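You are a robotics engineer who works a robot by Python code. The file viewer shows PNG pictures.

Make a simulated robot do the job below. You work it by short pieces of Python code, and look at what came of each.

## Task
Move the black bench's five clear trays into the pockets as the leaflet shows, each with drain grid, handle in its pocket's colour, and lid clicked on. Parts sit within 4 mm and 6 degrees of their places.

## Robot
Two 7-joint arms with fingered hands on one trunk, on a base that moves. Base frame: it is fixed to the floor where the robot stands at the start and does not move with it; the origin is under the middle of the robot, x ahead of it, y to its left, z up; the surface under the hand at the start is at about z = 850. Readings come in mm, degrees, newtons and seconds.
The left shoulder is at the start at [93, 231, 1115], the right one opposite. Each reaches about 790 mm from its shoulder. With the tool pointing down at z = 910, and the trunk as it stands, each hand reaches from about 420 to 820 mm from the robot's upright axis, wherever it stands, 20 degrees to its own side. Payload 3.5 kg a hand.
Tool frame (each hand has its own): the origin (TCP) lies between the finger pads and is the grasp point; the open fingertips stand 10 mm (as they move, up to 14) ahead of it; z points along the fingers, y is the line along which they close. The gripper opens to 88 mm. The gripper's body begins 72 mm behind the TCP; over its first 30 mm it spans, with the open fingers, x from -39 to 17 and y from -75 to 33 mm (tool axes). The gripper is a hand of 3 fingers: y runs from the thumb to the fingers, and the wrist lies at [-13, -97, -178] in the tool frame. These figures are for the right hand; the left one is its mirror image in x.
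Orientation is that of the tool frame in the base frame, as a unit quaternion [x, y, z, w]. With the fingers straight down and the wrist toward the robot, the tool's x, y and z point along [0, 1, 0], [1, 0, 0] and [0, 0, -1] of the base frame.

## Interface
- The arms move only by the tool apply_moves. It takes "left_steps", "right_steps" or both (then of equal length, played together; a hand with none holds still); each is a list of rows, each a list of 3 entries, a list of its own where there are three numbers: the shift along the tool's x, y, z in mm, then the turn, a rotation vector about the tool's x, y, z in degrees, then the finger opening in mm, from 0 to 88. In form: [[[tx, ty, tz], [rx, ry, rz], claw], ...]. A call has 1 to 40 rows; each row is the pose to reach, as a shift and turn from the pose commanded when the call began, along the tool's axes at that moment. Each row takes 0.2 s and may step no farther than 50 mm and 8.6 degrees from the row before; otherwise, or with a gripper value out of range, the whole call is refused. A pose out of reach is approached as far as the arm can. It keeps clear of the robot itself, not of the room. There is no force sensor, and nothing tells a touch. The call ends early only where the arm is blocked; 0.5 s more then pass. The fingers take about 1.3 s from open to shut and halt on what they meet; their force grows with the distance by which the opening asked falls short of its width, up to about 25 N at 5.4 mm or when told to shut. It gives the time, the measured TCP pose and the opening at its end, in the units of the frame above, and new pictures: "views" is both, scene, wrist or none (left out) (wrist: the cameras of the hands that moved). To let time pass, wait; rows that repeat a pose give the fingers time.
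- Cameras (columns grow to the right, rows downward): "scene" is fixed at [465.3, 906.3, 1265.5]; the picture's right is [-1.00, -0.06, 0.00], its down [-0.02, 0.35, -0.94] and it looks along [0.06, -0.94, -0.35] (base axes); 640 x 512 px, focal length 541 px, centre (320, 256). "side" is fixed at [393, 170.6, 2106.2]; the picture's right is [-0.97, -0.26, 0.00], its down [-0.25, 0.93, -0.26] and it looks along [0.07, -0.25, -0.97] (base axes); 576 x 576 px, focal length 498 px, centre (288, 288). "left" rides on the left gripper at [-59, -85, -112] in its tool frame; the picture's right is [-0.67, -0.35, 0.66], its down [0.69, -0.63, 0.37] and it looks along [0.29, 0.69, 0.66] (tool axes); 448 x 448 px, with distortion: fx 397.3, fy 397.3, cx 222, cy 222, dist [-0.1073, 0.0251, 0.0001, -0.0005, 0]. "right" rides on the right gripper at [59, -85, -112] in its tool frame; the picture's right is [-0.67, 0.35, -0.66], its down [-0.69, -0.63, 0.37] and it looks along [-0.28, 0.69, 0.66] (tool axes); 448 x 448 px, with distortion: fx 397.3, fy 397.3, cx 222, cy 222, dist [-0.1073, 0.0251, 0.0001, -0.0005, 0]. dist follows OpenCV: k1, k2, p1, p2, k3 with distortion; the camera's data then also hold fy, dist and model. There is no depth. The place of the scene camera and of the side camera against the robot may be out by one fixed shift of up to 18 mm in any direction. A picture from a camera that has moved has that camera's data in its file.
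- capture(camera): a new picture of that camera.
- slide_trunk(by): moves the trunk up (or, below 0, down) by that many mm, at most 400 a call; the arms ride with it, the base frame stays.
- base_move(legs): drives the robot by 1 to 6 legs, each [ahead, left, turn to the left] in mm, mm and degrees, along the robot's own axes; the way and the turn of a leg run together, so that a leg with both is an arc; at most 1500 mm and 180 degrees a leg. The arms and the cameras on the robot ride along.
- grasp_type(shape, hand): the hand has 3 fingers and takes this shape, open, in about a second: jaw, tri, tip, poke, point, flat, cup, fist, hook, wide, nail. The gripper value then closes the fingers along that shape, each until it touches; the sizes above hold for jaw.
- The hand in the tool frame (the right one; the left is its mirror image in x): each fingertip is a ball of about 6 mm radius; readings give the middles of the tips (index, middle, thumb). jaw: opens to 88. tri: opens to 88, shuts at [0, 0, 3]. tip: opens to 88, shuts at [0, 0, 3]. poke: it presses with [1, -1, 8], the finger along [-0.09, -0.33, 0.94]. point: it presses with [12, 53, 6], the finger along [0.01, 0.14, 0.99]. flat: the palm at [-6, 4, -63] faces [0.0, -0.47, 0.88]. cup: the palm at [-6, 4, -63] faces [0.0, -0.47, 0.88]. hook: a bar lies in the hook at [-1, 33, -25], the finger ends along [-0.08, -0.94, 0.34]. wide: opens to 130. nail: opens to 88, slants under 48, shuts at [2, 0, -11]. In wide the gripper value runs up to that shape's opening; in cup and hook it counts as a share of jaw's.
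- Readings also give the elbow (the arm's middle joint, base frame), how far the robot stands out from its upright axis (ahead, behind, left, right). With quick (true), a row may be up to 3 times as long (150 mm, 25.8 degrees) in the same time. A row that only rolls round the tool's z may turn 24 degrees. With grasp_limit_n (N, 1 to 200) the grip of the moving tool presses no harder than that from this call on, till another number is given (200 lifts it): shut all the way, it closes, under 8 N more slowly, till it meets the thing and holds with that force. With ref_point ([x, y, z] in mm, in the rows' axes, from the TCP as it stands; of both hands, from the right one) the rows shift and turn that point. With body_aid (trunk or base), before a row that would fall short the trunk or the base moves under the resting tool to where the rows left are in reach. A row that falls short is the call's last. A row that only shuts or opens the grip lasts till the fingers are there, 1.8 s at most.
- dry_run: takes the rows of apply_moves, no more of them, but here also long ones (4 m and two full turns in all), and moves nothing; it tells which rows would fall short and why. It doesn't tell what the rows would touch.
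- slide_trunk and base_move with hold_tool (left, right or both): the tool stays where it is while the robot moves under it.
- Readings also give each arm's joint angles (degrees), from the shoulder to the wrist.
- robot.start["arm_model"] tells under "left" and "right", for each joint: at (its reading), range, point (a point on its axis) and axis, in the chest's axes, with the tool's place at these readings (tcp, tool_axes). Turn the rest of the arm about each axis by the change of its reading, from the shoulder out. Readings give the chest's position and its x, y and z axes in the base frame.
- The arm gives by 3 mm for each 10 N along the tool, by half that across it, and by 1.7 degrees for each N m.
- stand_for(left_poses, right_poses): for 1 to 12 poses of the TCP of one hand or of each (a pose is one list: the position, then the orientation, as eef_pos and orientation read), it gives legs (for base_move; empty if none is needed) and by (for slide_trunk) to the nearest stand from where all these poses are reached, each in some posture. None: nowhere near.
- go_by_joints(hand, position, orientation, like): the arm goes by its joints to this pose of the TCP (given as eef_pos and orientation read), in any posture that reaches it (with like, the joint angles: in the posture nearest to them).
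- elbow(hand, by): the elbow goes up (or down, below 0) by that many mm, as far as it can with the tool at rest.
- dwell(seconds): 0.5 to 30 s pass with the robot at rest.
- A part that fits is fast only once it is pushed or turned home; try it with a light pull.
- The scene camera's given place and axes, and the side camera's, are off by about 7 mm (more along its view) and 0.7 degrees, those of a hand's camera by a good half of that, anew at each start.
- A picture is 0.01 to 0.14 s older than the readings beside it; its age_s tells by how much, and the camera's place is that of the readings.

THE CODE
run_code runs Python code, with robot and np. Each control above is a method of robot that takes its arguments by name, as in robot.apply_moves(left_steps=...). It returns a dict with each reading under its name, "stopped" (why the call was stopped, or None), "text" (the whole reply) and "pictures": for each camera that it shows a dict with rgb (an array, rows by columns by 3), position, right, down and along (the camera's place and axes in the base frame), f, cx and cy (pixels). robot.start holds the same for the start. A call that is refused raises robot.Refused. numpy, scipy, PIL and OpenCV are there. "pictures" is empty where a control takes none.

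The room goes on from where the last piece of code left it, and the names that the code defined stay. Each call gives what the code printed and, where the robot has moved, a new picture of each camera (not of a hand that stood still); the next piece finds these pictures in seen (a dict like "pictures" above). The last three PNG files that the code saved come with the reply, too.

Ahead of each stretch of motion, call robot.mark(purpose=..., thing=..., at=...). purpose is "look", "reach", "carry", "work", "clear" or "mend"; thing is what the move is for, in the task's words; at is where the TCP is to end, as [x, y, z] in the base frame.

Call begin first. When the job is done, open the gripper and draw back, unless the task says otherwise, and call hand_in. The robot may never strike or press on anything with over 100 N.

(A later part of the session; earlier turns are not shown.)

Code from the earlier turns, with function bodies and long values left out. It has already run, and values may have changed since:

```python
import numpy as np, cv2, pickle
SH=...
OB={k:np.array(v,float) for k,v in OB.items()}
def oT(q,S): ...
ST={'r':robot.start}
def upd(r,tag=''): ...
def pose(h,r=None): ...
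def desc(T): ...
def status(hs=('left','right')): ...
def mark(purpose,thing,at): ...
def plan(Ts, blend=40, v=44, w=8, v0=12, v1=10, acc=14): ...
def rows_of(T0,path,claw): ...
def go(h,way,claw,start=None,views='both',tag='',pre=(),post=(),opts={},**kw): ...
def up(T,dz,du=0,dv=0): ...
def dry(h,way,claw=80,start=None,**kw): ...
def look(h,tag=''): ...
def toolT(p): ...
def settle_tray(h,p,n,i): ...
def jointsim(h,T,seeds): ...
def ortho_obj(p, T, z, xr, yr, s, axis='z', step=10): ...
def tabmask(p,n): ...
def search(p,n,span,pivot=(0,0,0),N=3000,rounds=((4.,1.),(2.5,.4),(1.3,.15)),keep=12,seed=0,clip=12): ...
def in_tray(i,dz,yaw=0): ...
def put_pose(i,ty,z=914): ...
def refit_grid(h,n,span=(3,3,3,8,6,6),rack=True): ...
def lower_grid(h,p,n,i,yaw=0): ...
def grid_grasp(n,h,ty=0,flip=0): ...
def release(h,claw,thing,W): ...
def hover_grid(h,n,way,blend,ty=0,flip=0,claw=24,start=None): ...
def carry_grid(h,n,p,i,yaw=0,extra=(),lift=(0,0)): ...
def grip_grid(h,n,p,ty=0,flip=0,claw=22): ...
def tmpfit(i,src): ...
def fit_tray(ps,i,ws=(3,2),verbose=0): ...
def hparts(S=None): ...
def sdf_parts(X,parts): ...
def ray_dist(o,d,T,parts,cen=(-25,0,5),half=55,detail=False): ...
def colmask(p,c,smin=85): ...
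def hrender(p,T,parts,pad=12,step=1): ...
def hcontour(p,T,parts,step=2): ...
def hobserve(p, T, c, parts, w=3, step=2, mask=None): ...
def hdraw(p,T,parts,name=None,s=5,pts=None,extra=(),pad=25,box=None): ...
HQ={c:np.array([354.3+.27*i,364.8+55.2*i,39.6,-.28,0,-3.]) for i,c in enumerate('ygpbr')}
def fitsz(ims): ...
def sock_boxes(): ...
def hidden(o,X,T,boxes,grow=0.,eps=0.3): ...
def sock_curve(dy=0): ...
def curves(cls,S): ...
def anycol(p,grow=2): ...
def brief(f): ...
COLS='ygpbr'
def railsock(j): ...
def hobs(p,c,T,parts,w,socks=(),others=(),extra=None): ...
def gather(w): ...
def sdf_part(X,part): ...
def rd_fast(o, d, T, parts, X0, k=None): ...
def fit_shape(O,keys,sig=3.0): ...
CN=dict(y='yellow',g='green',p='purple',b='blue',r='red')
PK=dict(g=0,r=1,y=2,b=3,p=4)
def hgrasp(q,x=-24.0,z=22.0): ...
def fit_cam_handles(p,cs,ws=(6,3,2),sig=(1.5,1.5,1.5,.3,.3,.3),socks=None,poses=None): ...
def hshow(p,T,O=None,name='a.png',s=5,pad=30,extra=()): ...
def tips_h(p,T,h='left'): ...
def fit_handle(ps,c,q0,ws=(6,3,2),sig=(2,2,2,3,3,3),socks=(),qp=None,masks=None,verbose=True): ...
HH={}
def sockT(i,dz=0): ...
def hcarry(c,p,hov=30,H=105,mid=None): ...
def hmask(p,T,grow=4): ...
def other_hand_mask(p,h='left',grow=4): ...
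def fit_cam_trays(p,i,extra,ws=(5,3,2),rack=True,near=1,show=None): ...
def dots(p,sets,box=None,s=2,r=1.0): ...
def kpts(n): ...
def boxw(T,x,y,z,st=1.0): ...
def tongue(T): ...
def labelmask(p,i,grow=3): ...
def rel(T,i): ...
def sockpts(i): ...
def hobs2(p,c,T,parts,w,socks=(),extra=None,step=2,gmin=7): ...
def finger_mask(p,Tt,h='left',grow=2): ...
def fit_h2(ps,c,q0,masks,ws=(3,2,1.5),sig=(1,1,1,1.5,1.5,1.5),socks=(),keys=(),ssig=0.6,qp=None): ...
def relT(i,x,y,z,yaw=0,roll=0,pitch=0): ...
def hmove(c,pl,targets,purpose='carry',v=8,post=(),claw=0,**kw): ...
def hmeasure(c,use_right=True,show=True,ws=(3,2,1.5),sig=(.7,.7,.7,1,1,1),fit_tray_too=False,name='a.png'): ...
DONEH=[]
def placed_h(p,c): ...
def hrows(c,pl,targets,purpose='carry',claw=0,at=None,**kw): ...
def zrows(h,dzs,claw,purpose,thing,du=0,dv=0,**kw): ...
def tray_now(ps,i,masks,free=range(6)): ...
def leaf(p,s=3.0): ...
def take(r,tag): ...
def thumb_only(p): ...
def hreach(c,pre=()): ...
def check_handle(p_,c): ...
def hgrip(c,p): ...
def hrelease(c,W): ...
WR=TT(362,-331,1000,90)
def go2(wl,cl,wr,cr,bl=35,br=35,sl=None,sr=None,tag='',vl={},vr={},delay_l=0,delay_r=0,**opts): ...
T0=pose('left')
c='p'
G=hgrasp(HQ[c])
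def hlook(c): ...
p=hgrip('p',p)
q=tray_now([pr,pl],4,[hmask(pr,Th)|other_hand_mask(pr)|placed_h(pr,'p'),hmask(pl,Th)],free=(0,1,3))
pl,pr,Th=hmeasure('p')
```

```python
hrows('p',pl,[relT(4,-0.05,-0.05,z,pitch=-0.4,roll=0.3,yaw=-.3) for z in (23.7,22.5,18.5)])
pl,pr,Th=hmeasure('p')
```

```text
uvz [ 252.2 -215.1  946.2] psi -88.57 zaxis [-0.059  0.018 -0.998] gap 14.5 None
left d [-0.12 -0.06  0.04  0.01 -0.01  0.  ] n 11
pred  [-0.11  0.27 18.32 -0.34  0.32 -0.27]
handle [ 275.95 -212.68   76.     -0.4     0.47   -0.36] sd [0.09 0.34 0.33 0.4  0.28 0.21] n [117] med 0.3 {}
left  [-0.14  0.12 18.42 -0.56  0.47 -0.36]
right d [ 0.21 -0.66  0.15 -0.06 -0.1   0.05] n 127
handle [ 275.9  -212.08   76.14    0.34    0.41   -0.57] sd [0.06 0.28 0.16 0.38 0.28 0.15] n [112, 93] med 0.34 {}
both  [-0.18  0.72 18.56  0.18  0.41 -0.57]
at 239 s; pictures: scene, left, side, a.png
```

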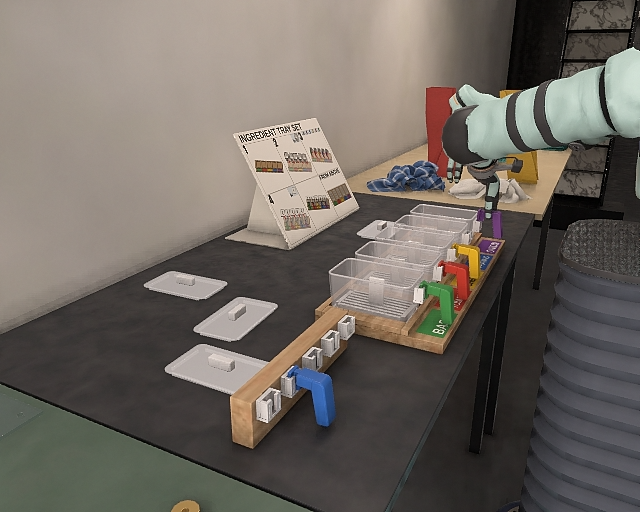

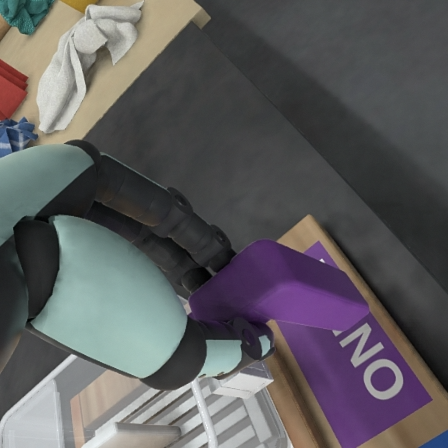

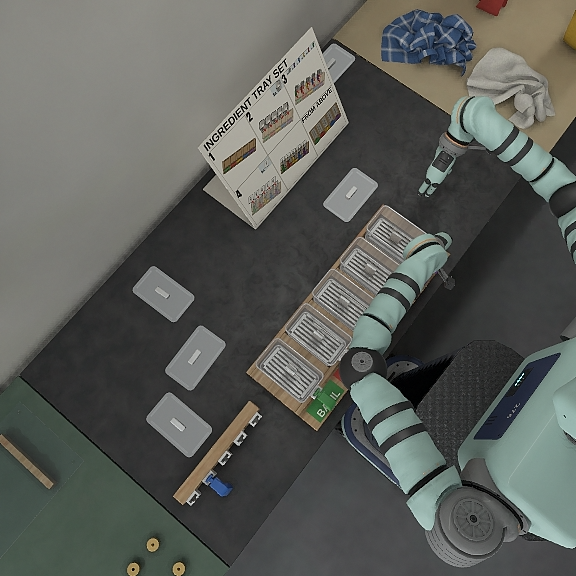

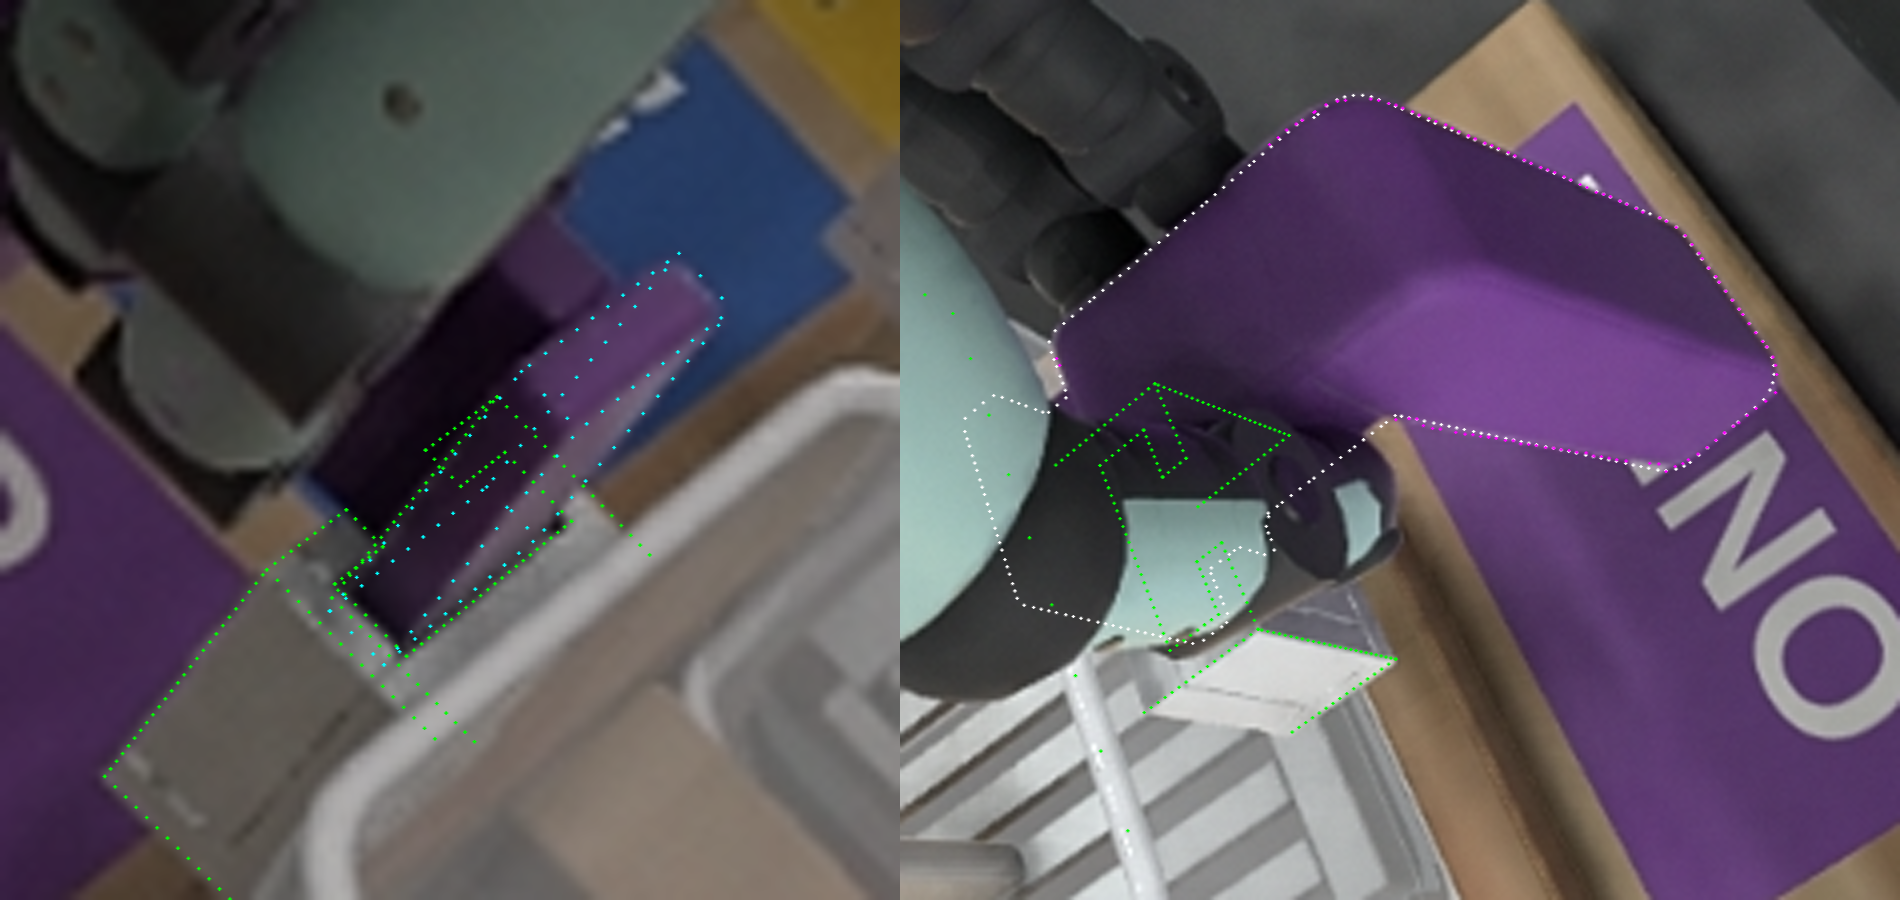

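```python
hrows('p',pl,[relT(4,0.2,0.2,z,pitch=-0.6,roll=0.3,yaw=0) for z in (13,7,2,-1.2)],purpose='work')
pl,pr,Th=hmeasure('p'); tray_now([pr,pl],4,[hmask(pr,Th)|other_hand_mask(pr)|placed_h(pr,'p'),hmask(pl,Th)])
```

```text
uvz [ 252.  -217.7  928. ] psi -88.68 zaxis [-0.059  0.016 -0.998] gap 14.5 None
left d [ 0.25  0.99 -0.53 -0.07  0.02  0.01] n 9
pred  [-0.08 -0.93  0.18  0.13  0.38 -0.55]
handle [ 276.35 -214.     58.5    -0.1     0.72   -1.44] sd [0.13 0.51 0.59 0.49 0.35 0.24] n [113] med 0.25 {}
left  [ 0.25 -1.2   0.92 -0.25  0.72 -1.44]
right d [-0.1  -0.6   0.38 -0.04 -0.08  0.  ] n 113
handle [ 276.46 -213.76   57.82    0.86    1.12   -1.6 ] sd [0.07 0.28 0.17 0.4  0.29 0.16] n [105, 72] med 0.36 {}
both  [ 0.37 -0.96  0.24  0.72  1.12 -1.6 ]
tray moved by [-0.01  2.51 -2.86 -0.17  0.74  0.03]
at 240 s; pictures: scene, left, side, a.png
```

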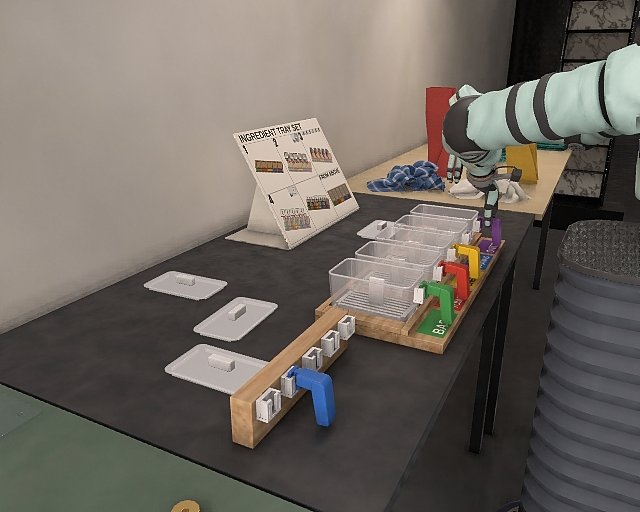

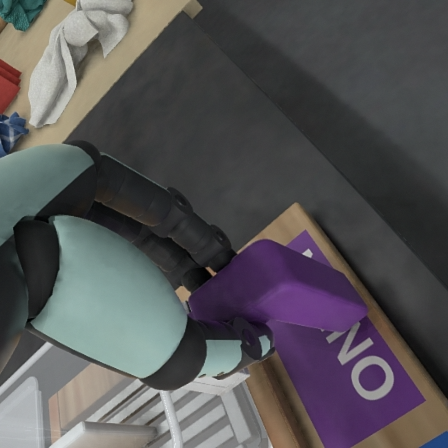

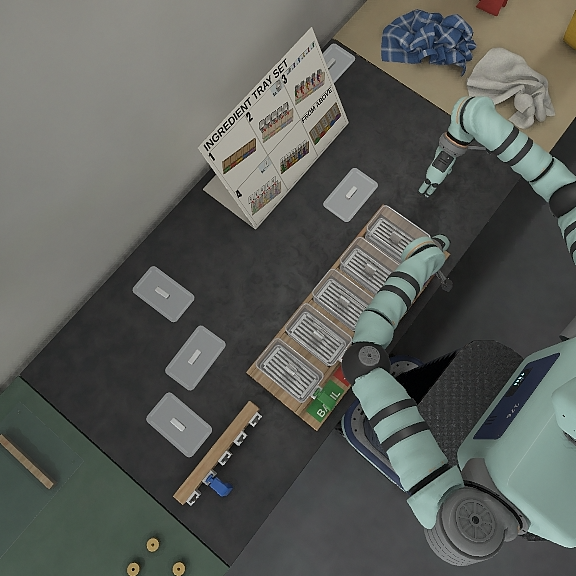

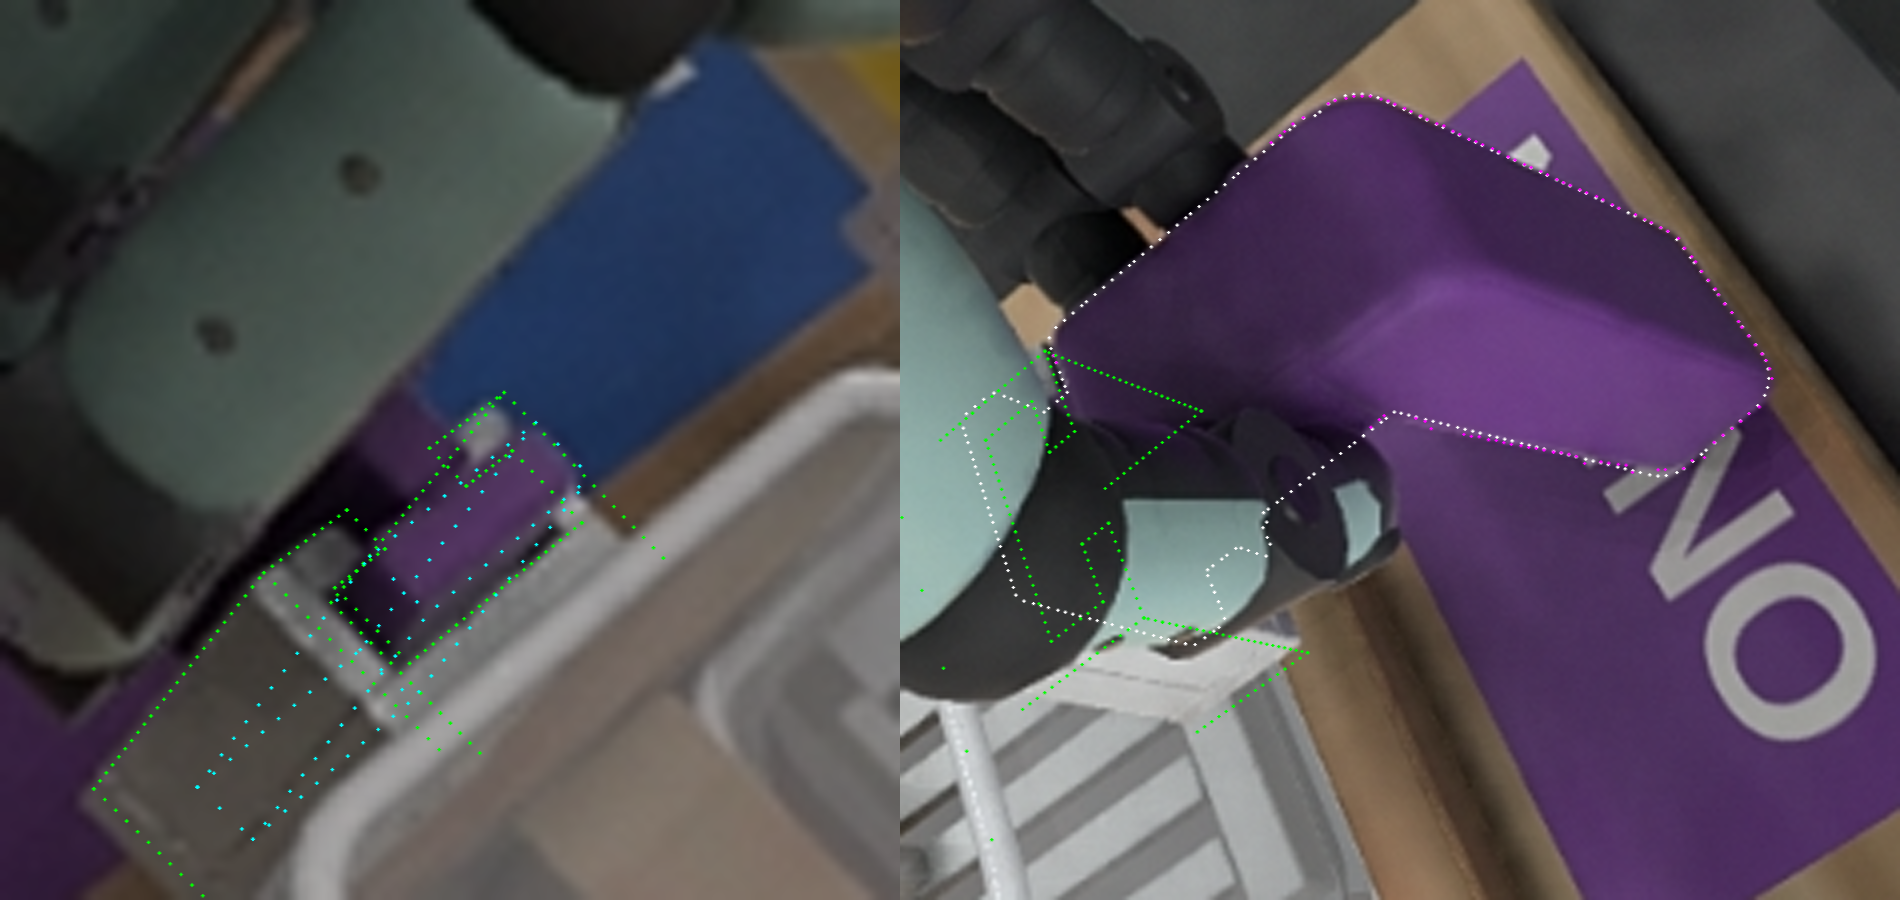

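```python
T0=pose('left'); hrelease('p',up(T0,50)); T0=pose('left')
p=hreach('b',pre=[up(T0,62)]); status()
pr=look('right'); check_handle(pr,'p')
```

```text
gap after opening 33.7
dry 23 rows: every row is in reach
22 rows; end uvz [329.  532.7 933.7] psi -90.27 zaxis [ 0.001 -0.004 -1.   ] gap 33.8 | err [-0.5  2.  -2.5] 0.40 deg q [ 35.  80. -51.  63. 160. -95. -81.]
cam d [ 1.15 -0.17  0.91 -0.01 -0.15  0.2 ] n [148] med 0.13
TCP in handle [-23.5   1.1  45.3] tips [[-28.1, -23.6, 41.5], [-13.9, -22.0, 41.1], [-23.9, 26.0, 42.2]] gap 33.8
t 246.8 stand [-84.8  45.2  -2.9] chest [-70.2, 81.2, 1248.5] trunk [-325.0, 130.0]
left uvz [329.  532.7 933.7] psi -90.27 zaxis [ 0.001 -0.004 -1.   ] gap 33.8 q [35.4, 80.4, -50.9, 63.4, 159.8, -94.8, -81.2] elbow [  78.  558. 1211.]
right uvz [ 361.5 -329.4  998.5] psi 90.07 zaxis [ 0.004  0.003 -1.   ] gap 20.5 q [35.1, 54.6, -11.6, 77.9, 136.7, -122.1, -35.5] elbow [  88. -429. 1122.]
right d [ 0.2  -0.44  0.35 -0.14 -0.09  0.11] n 158
handle [ 276.47 -212.7    57.2     1.16    0.31   -2.12] sd [0.17 0.49 0.49 0.66 0.56 0.26] n [172] med 0.31 {}
p seat [ 0.38  0.1  -0.39  1.    0.31 -2.12]
at 247 s; pictures: scene, left, side, a.png
```

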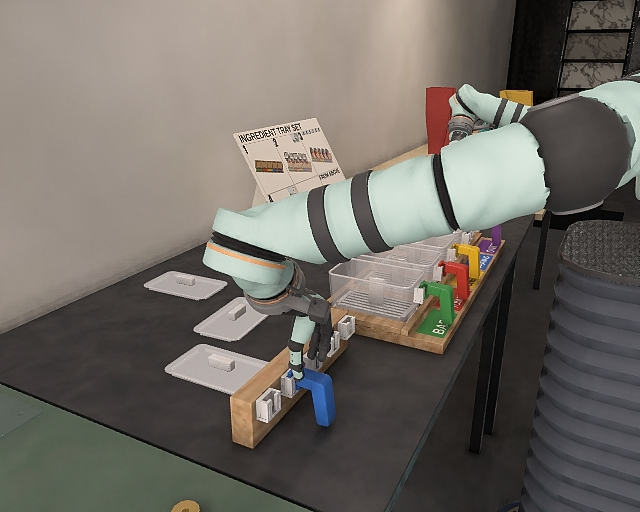

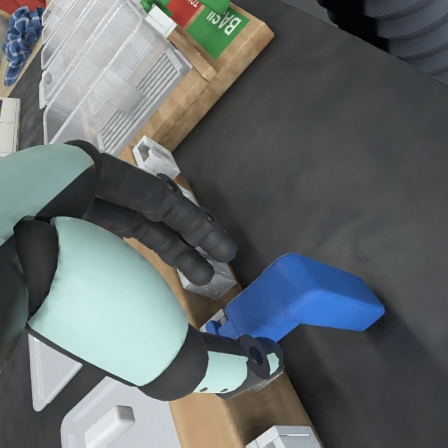

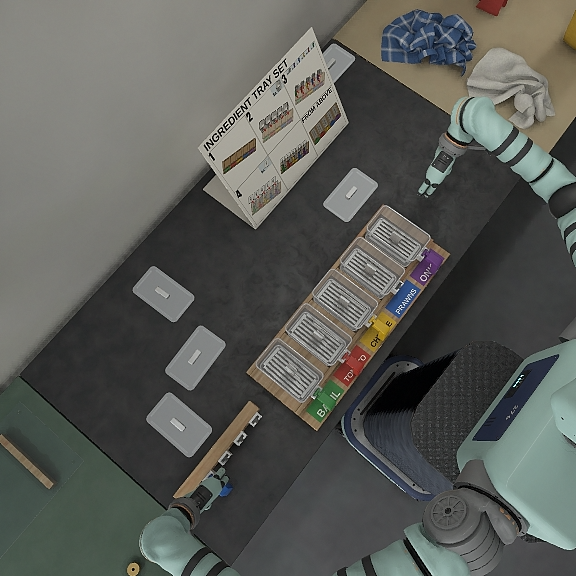

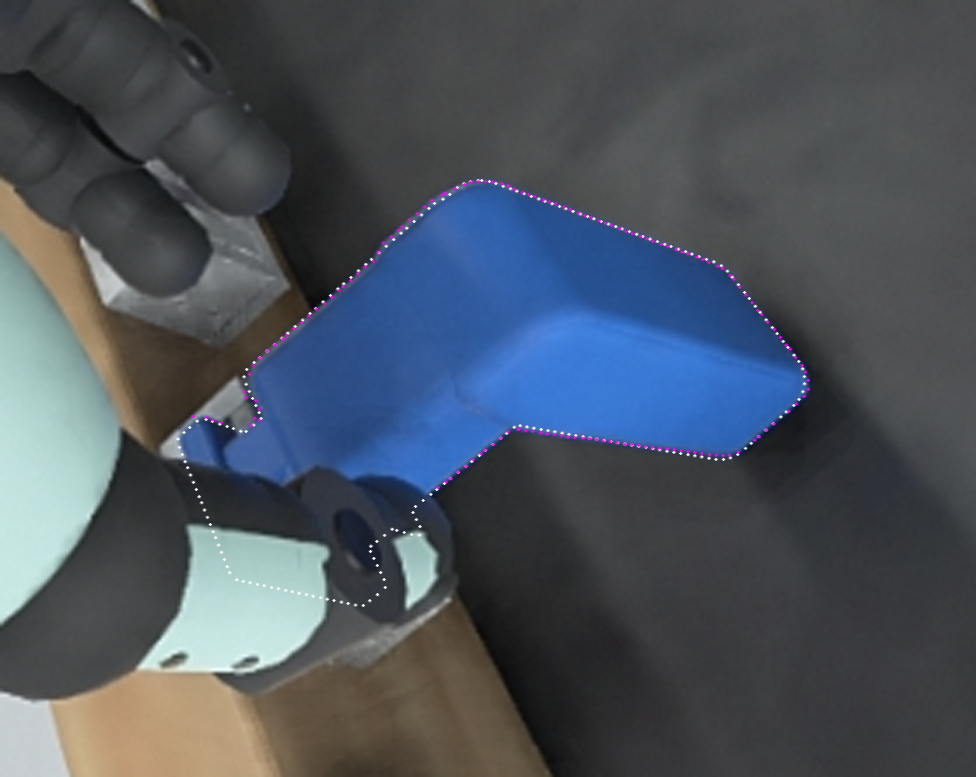

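```python
def hcarry(c,p,hov=30,H=105,du=0):
    Tt=toolT(p); Hi=np.linalg.inv(HH[c]); i=PK[c]
    way=[up(Tt,H),up(sockT(i,H),0,-4+du)@Hi,up(sockT(i,hov),0,du)@Hi]; fin=sockT(i)@Hi; bl=[45,40]
    r=dry('left',way+[fin],0,blend=bl+[0]); print(desc(fin))
    if 'every row' not in r['text']: return False
    mark('carry',CN[c]+' handle',fin[:3,3])
    go('left',way,0,start=Tt,blend=bl,v=42,v0=7,v1=7,tag=c+' over socket'); return True
p=hgrip('b',p)
assert 14<ST['r']['left_finger_gap']<22
if hcarry('b',p,hov=35,du=-2.5):
    pl,pr,Th=hmeasure('b',ws=(4,2,1.5),name='b.png'); status()
```

```text
6 rows; end uvz [330.3 530.6 909.5] psi -90.87 zaxis [-0.003  0.004 -1.   ] gap 18.3 | err [ 0.5 -0.1 -0.7] 0.38 deg q [ 32.  75. -45.  60. 154. -97. -81.]
handle [353.8  531.82  41.09   0.14   0.06  -1.91] sd [0.11 0.49 0.45 0.45 0.24 0.17] n [122] med 0.62
TCP in handle [-22.9  -1.2  19.5] tips [[-28.2, -15.0, 16.1], [-12.8, -16.4, 16.2], [-22.9, 13.3, 17.3]] gap 18.3
dry 21 rows: every row is in reach
uvz [ 255.1 -103.8  926.4] psi -91.34 zaxis [-0.036  0.003 -0.999]
22 rows; end uvz [ 255.8 -105.5  963.1] psi -90.99 zaxis [-0.037  0.001 -0.999] gap 18.7 | err [ 3.1 -1.7  1.7] 0.37 deg q [ 67.  18. -69.  97.  87. -67.  17.]
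left d [-1.1  -0.39 -1.26  0.01  0.05  0.  ] n 27
pred  [-0.   -1.33 38.11  0.33 -0.12  0.05]
handle [ 278.74 -104.13   95.82   -0.92    0.23   -0.79] sd [0.09 0.33 0.34 0.42 0.31 0.22] n [112] med 0.37 {}
left  [ 0.76 -1.38 38.24 -0.6   0.23 -0.79]
right d [ 0.4   0.01  0.33 -0.13 -0.01  0.04] n 179
handle [ 278.83 -105.01   94.41   -1.22    0.13   -0.99] sd [0.11 0.57 0.3  0.67 0.36 0.27] n [110, 27] med 0.29 {}
both  [ 0.86 -2.26 36.83 -0.9   0.13 -0.99]
t 254.8 stand [-84.8  45.2  -2.9] chest [-72.0, 78.3, 1250.2] trunk [-325.0, 130.0]
left uvz [ 255.8 -105.5  963.1] psi -90.99 zaxis [-0.037  0.001 -0.999] gap 18.7 q [66.8, 18.2, -69.4, 97.0, 86.7, -66.7, 17.2] elbow [ 243.  279. 1135.]
right uvz [ 360.3 -331.   997.9] psi 90.07 zaxis [ 0.003  0.005 -1.   ] gap 20.5 q [35.0, 54.6, -11.6, 78.1, 136.6, -122.0, -35.5] elbow [  89. -426. 1119.]
at 255 s; pictures: scene, left, side, a.png, b.png
```

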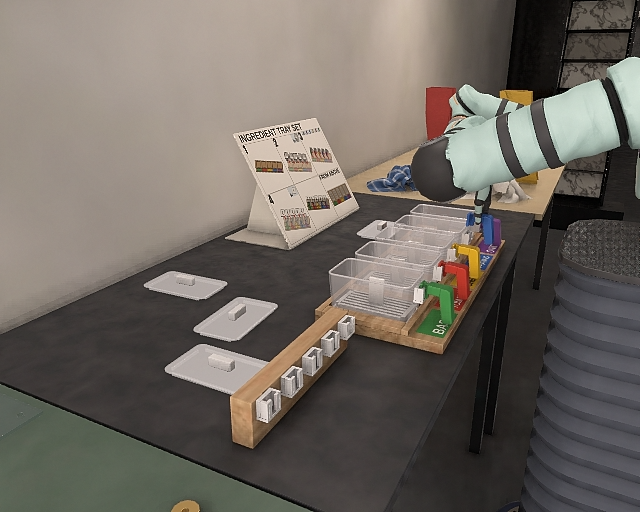

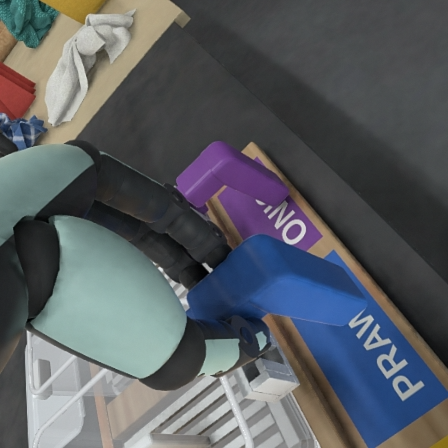

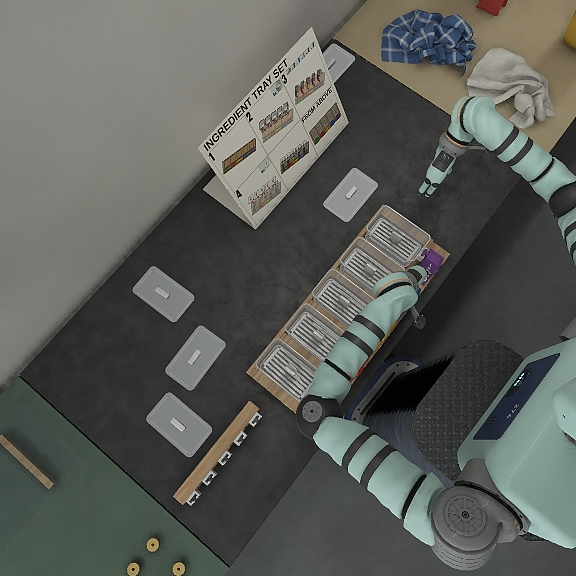

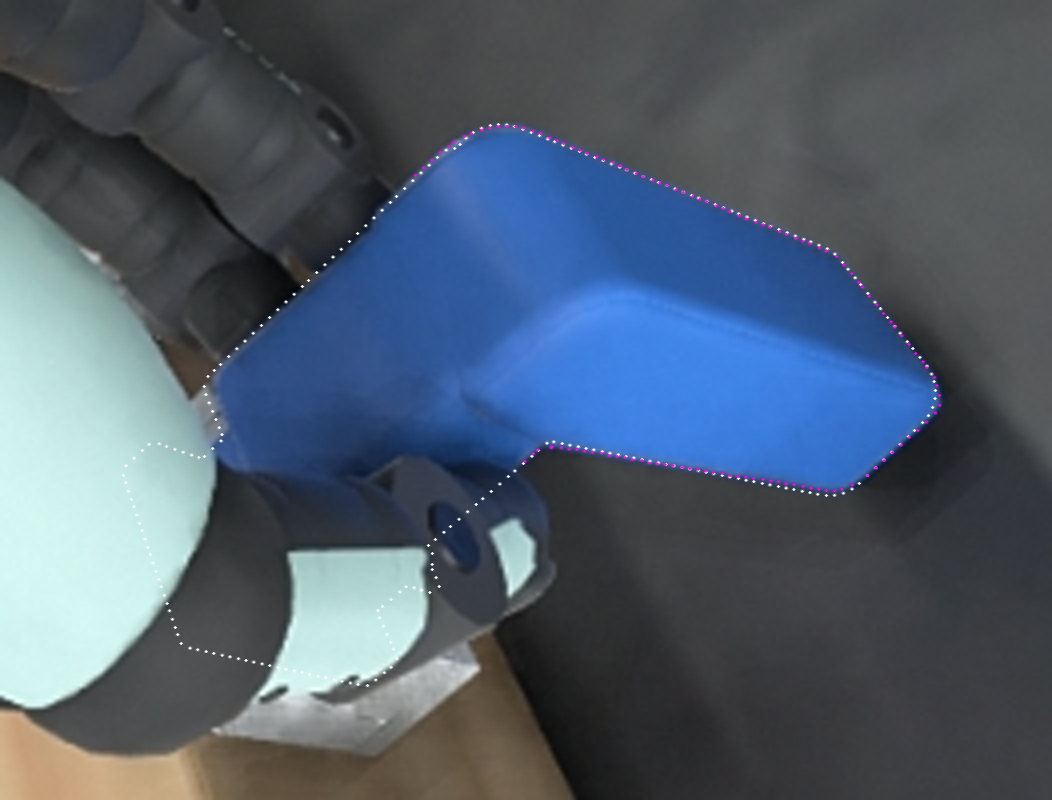

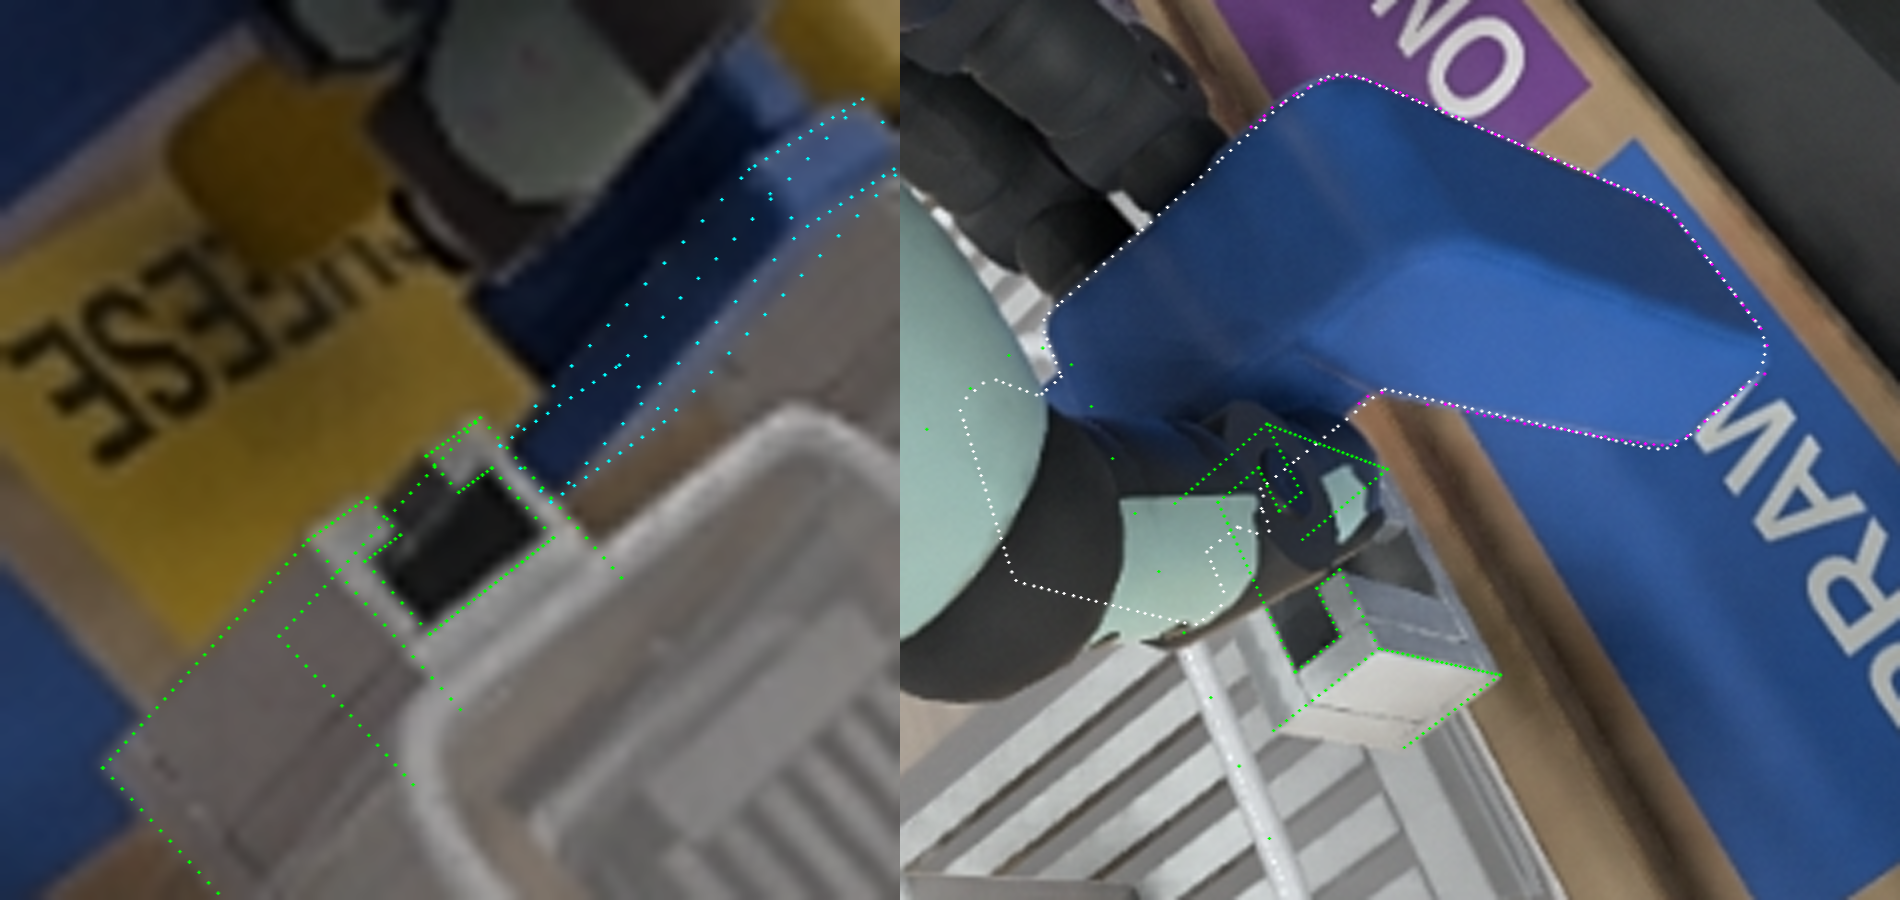

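```python
hrows('b',pl,[relT(3,0.4,-1.0,30,pitch=-0.9,roll=0.1,yaw=-0.5),relT(3,0.0,-0.15,25.0,pitch=-0.9,roll=0.1,yaw=-0.3)],at=(sockT(3)@np.linalg.inv(HH['b']))[:3,3])
pl,pr,Th=hmeasure('b')
```

```text
uvz [ 253.7 -102.9  951.9] psi -90.51 zaxis [-0.037  0.001 -0.999] gap 18.7 None
left d [-0.02 -0.4  -0.88  0.07 -0.01  0.12] n 19
pred  [-1.15  0.31 25.24 -0.51  0.07 -1.06]
handle [ 276.75 -102.29   83.12   -1.19   -0.05   -0.72] sd [0.1  0.37 0.43 0.41 0.3  0.22] n [121] med 0.39 {}
left  [-1.25  0.45 25.53 -0.87 -0.05 -0.72]
right d [ 0.44  0.01  0.31 -0.12 -0.01  0.04] n 172
handle [ 276.77 -102.37   82.93   -1.17    0.04   -0.73] sd [0.09 0.38 0.24 0.48 0.31 0.22] n [119, 25] med 0.33 {}
both  [-1.23  0.37 25.35 -0.85  0.04 -0.73]
at 256 s; pictures: scene, left, side, a.png
```

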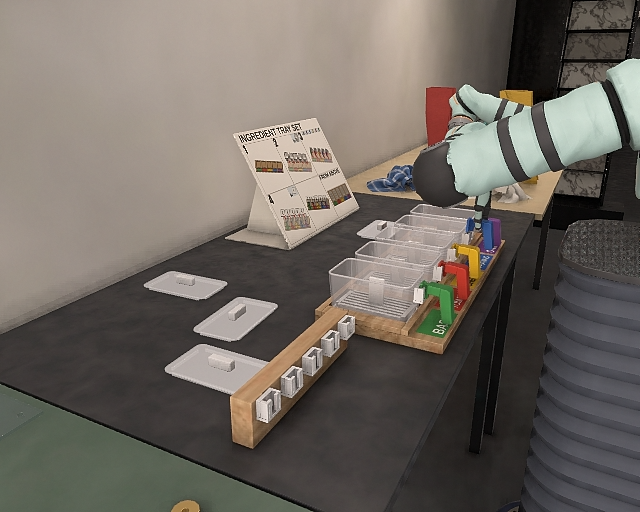

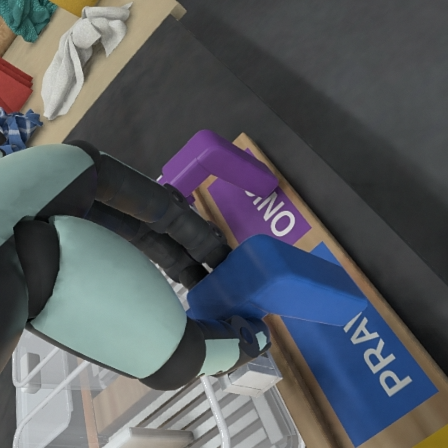

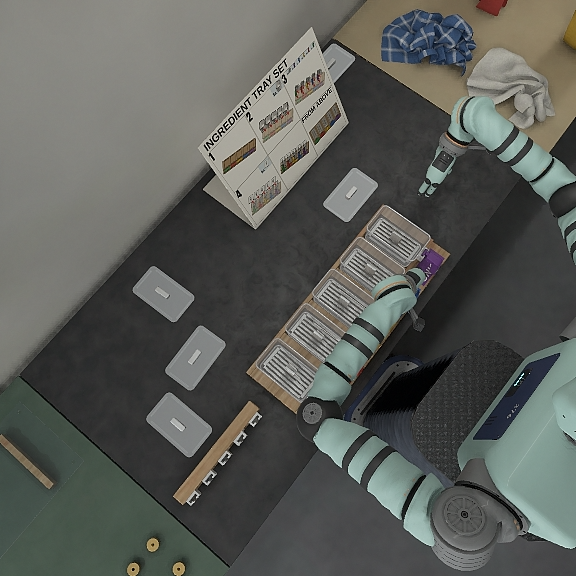

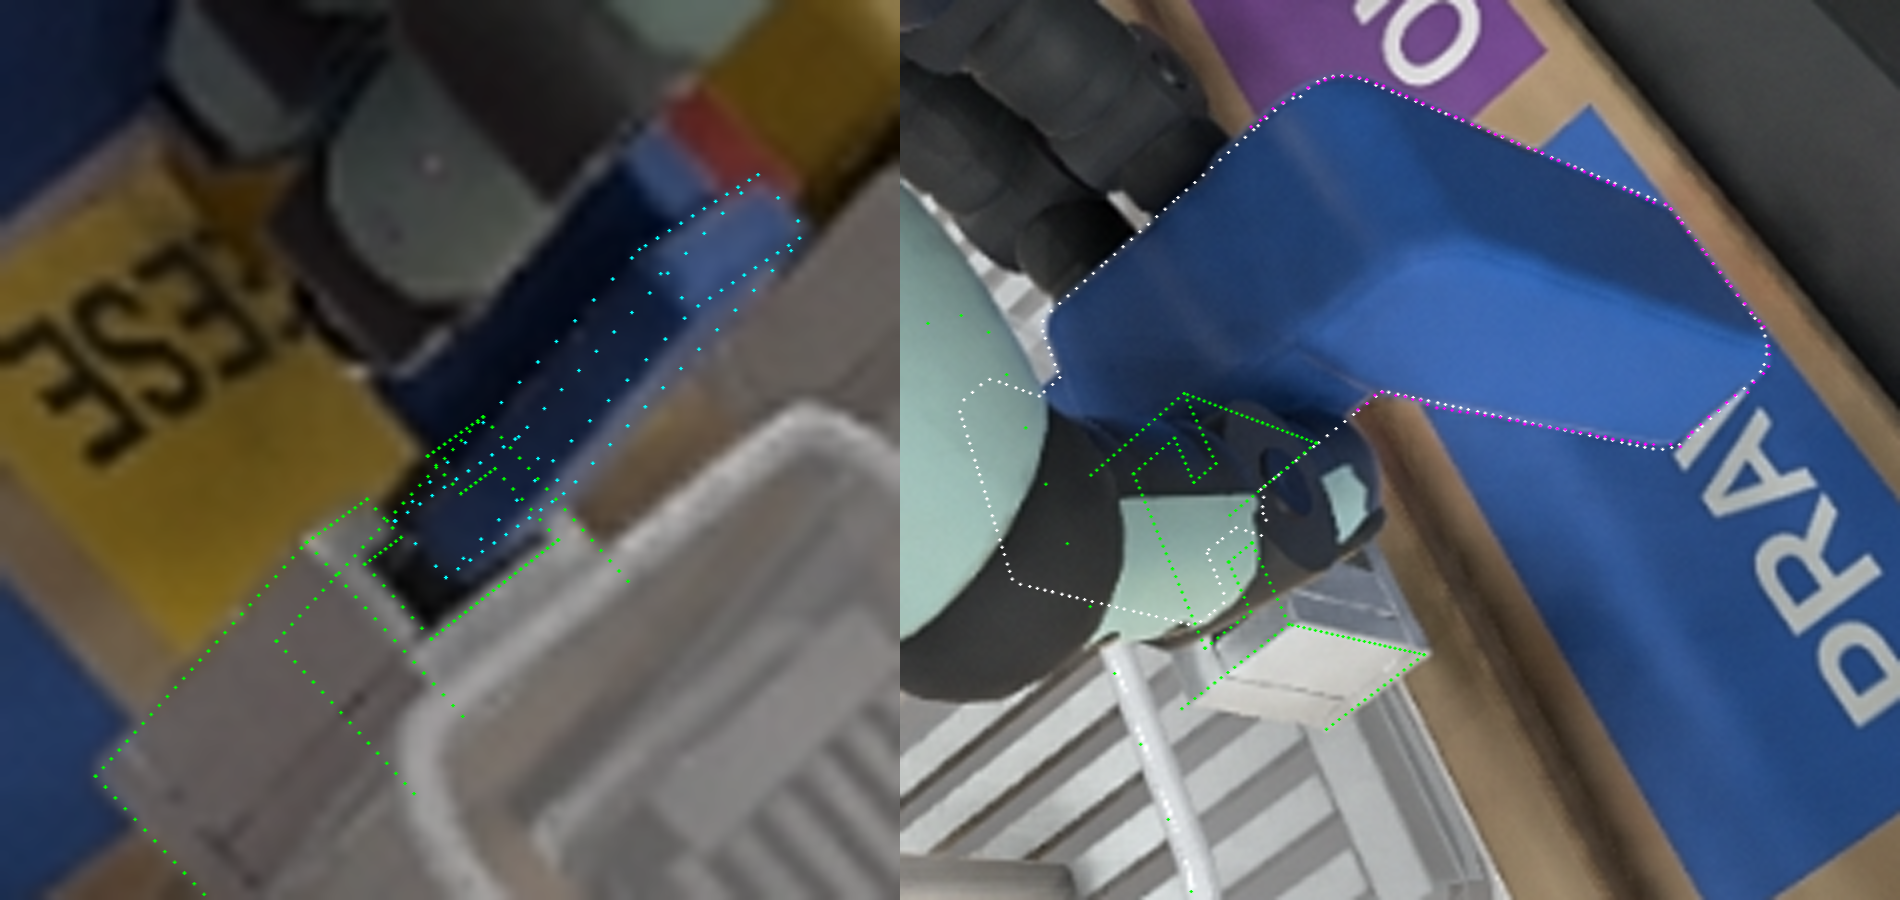

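```python
hrows('b',pl,[relT(3,-0.1,0.0,z,pitch=-0.7,roll=0.05,yaw=-.4) for z in (24.6,22.5,18.5)])
pl,pr,Th=hmeasure('b')
```

```text
uvz [ 253.  -102.2  946.1] psi -90.04 zaxis [-0.041  0.002 -0.999] gap 18.7 None
left d [-0.09 -0.04  0.17  0.02 -0.02  0.05] n 19
pred  [-0.64  0.52 18.21 -0.24  0.2  -0.54]
handle [ 277.37 -102.23   76.17   -0.67    0.02   -0.9 ] sd [0.1  0.33 0.46 0.36 0.32 0.23] n [117] med 0.36 {}
left  [-0.63  0.51 18.58 -0.35  0.02 -0.9 ]
right d [ 0.4  -0.12  0.23 -0.09 -0.01  0.02] n 168
handle [ 277.43 -102.18   75.79   -0.31    0.37   -0.86] sd [0.09 0.37 0.25 0.47 0.29 0.22] n [117, 51] med 0.41 {}
both  [-0.56  0.56 18.21  0.01  0.37 -0.86]
at 257 s; pictures: scene, left, side, a.png
```

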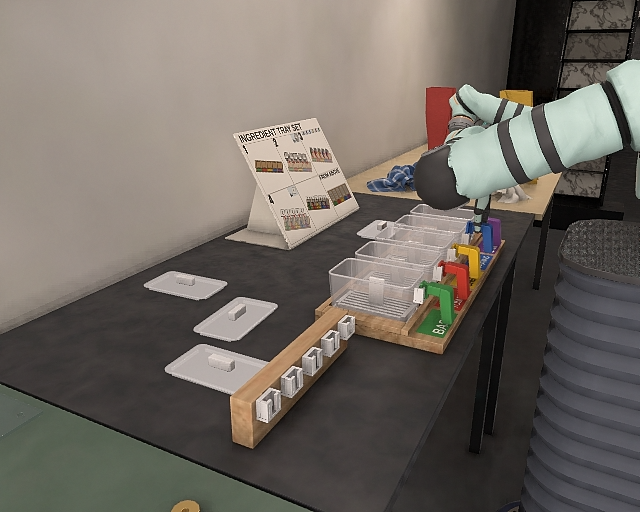

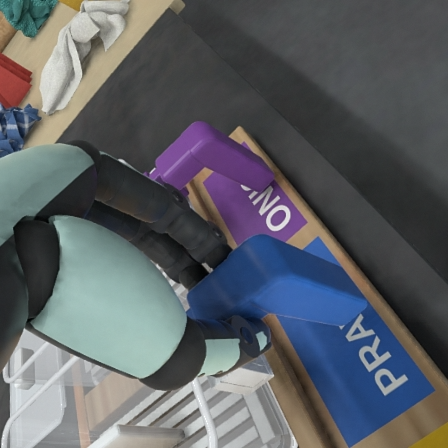

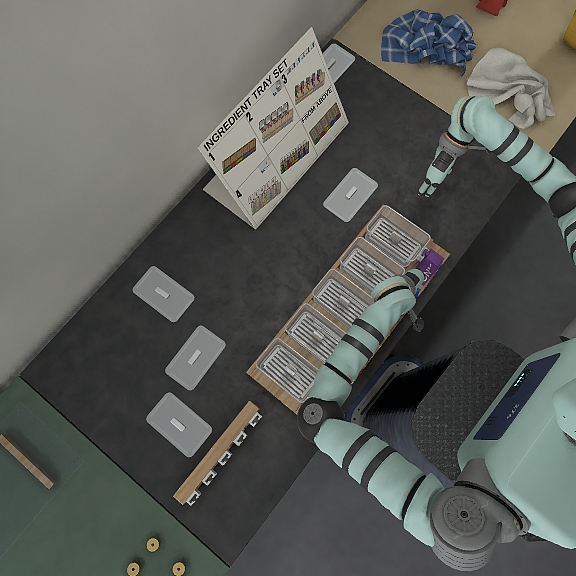

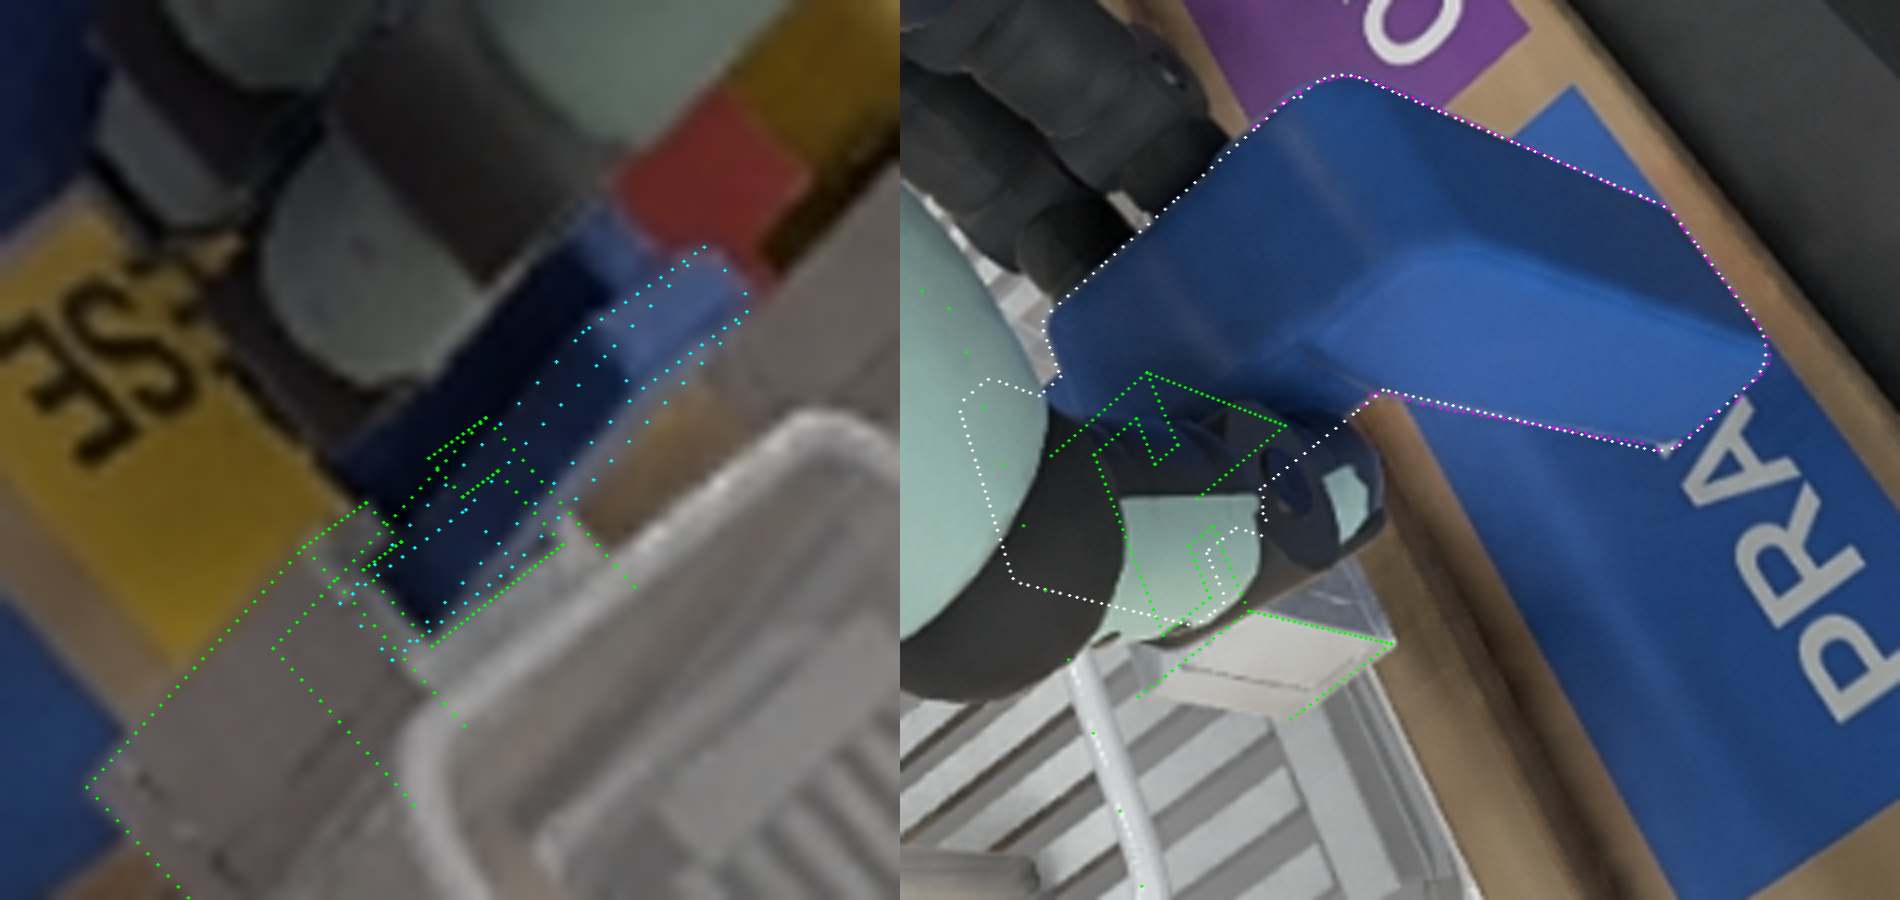

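```python
hrows('b',pl,[relT(3,0.0,0.1,z,pitch=-0.8,roll=0.2,yaw=0) for z in (13,7,2,-1.2)],purpose='work')
pl,pr,Th=hmeasure('b'); tray_now([pr,pl],3,[hmask(pr,Th)|other_hand_mask(pr)|placed_h(pr,'b'),hmask(pl,Th)],free=(0,1,3,5))
```

```text
uvz [ 253.4 -103.3  926.2] psi -90.04 zaxis [-0.041 -0.    -0.999] gap 18.8 None
left d [-0.24  0.24  0.07 -0.02 -0.01  0.01] n 11
pred  [ 0.08  0.54 -1.17  0.05  0.28 -0.84]
handle [ 278.2  -102.1    58.16   -0.66   -0.63   -2.  ] sd [0.12 0.4  0.51 0.41 0.38 0.25] n [111] med 0.35 {}
left  [ 0.21  0.66  0.57 -0.35 -0.63 -2.  ]
right d [ 0.59 -0.06  0.24 -0.08 -0.04 -0.03] n 149
handle [ 278.41 -102.07   57.32   -0.01    0.09   -1.67] sd [0.1  0.4  0.29 0.48 0.3  0.24] n [112, 72] med 0.51 {}
both  [ 0.42  0.69 -0.26  0.31  0.09 -1.67]
tray moved by [ 0.1   0.69  0.   -0.19  0.    0.03]
at 258 s; pictures: scene, left, side, a.png
```

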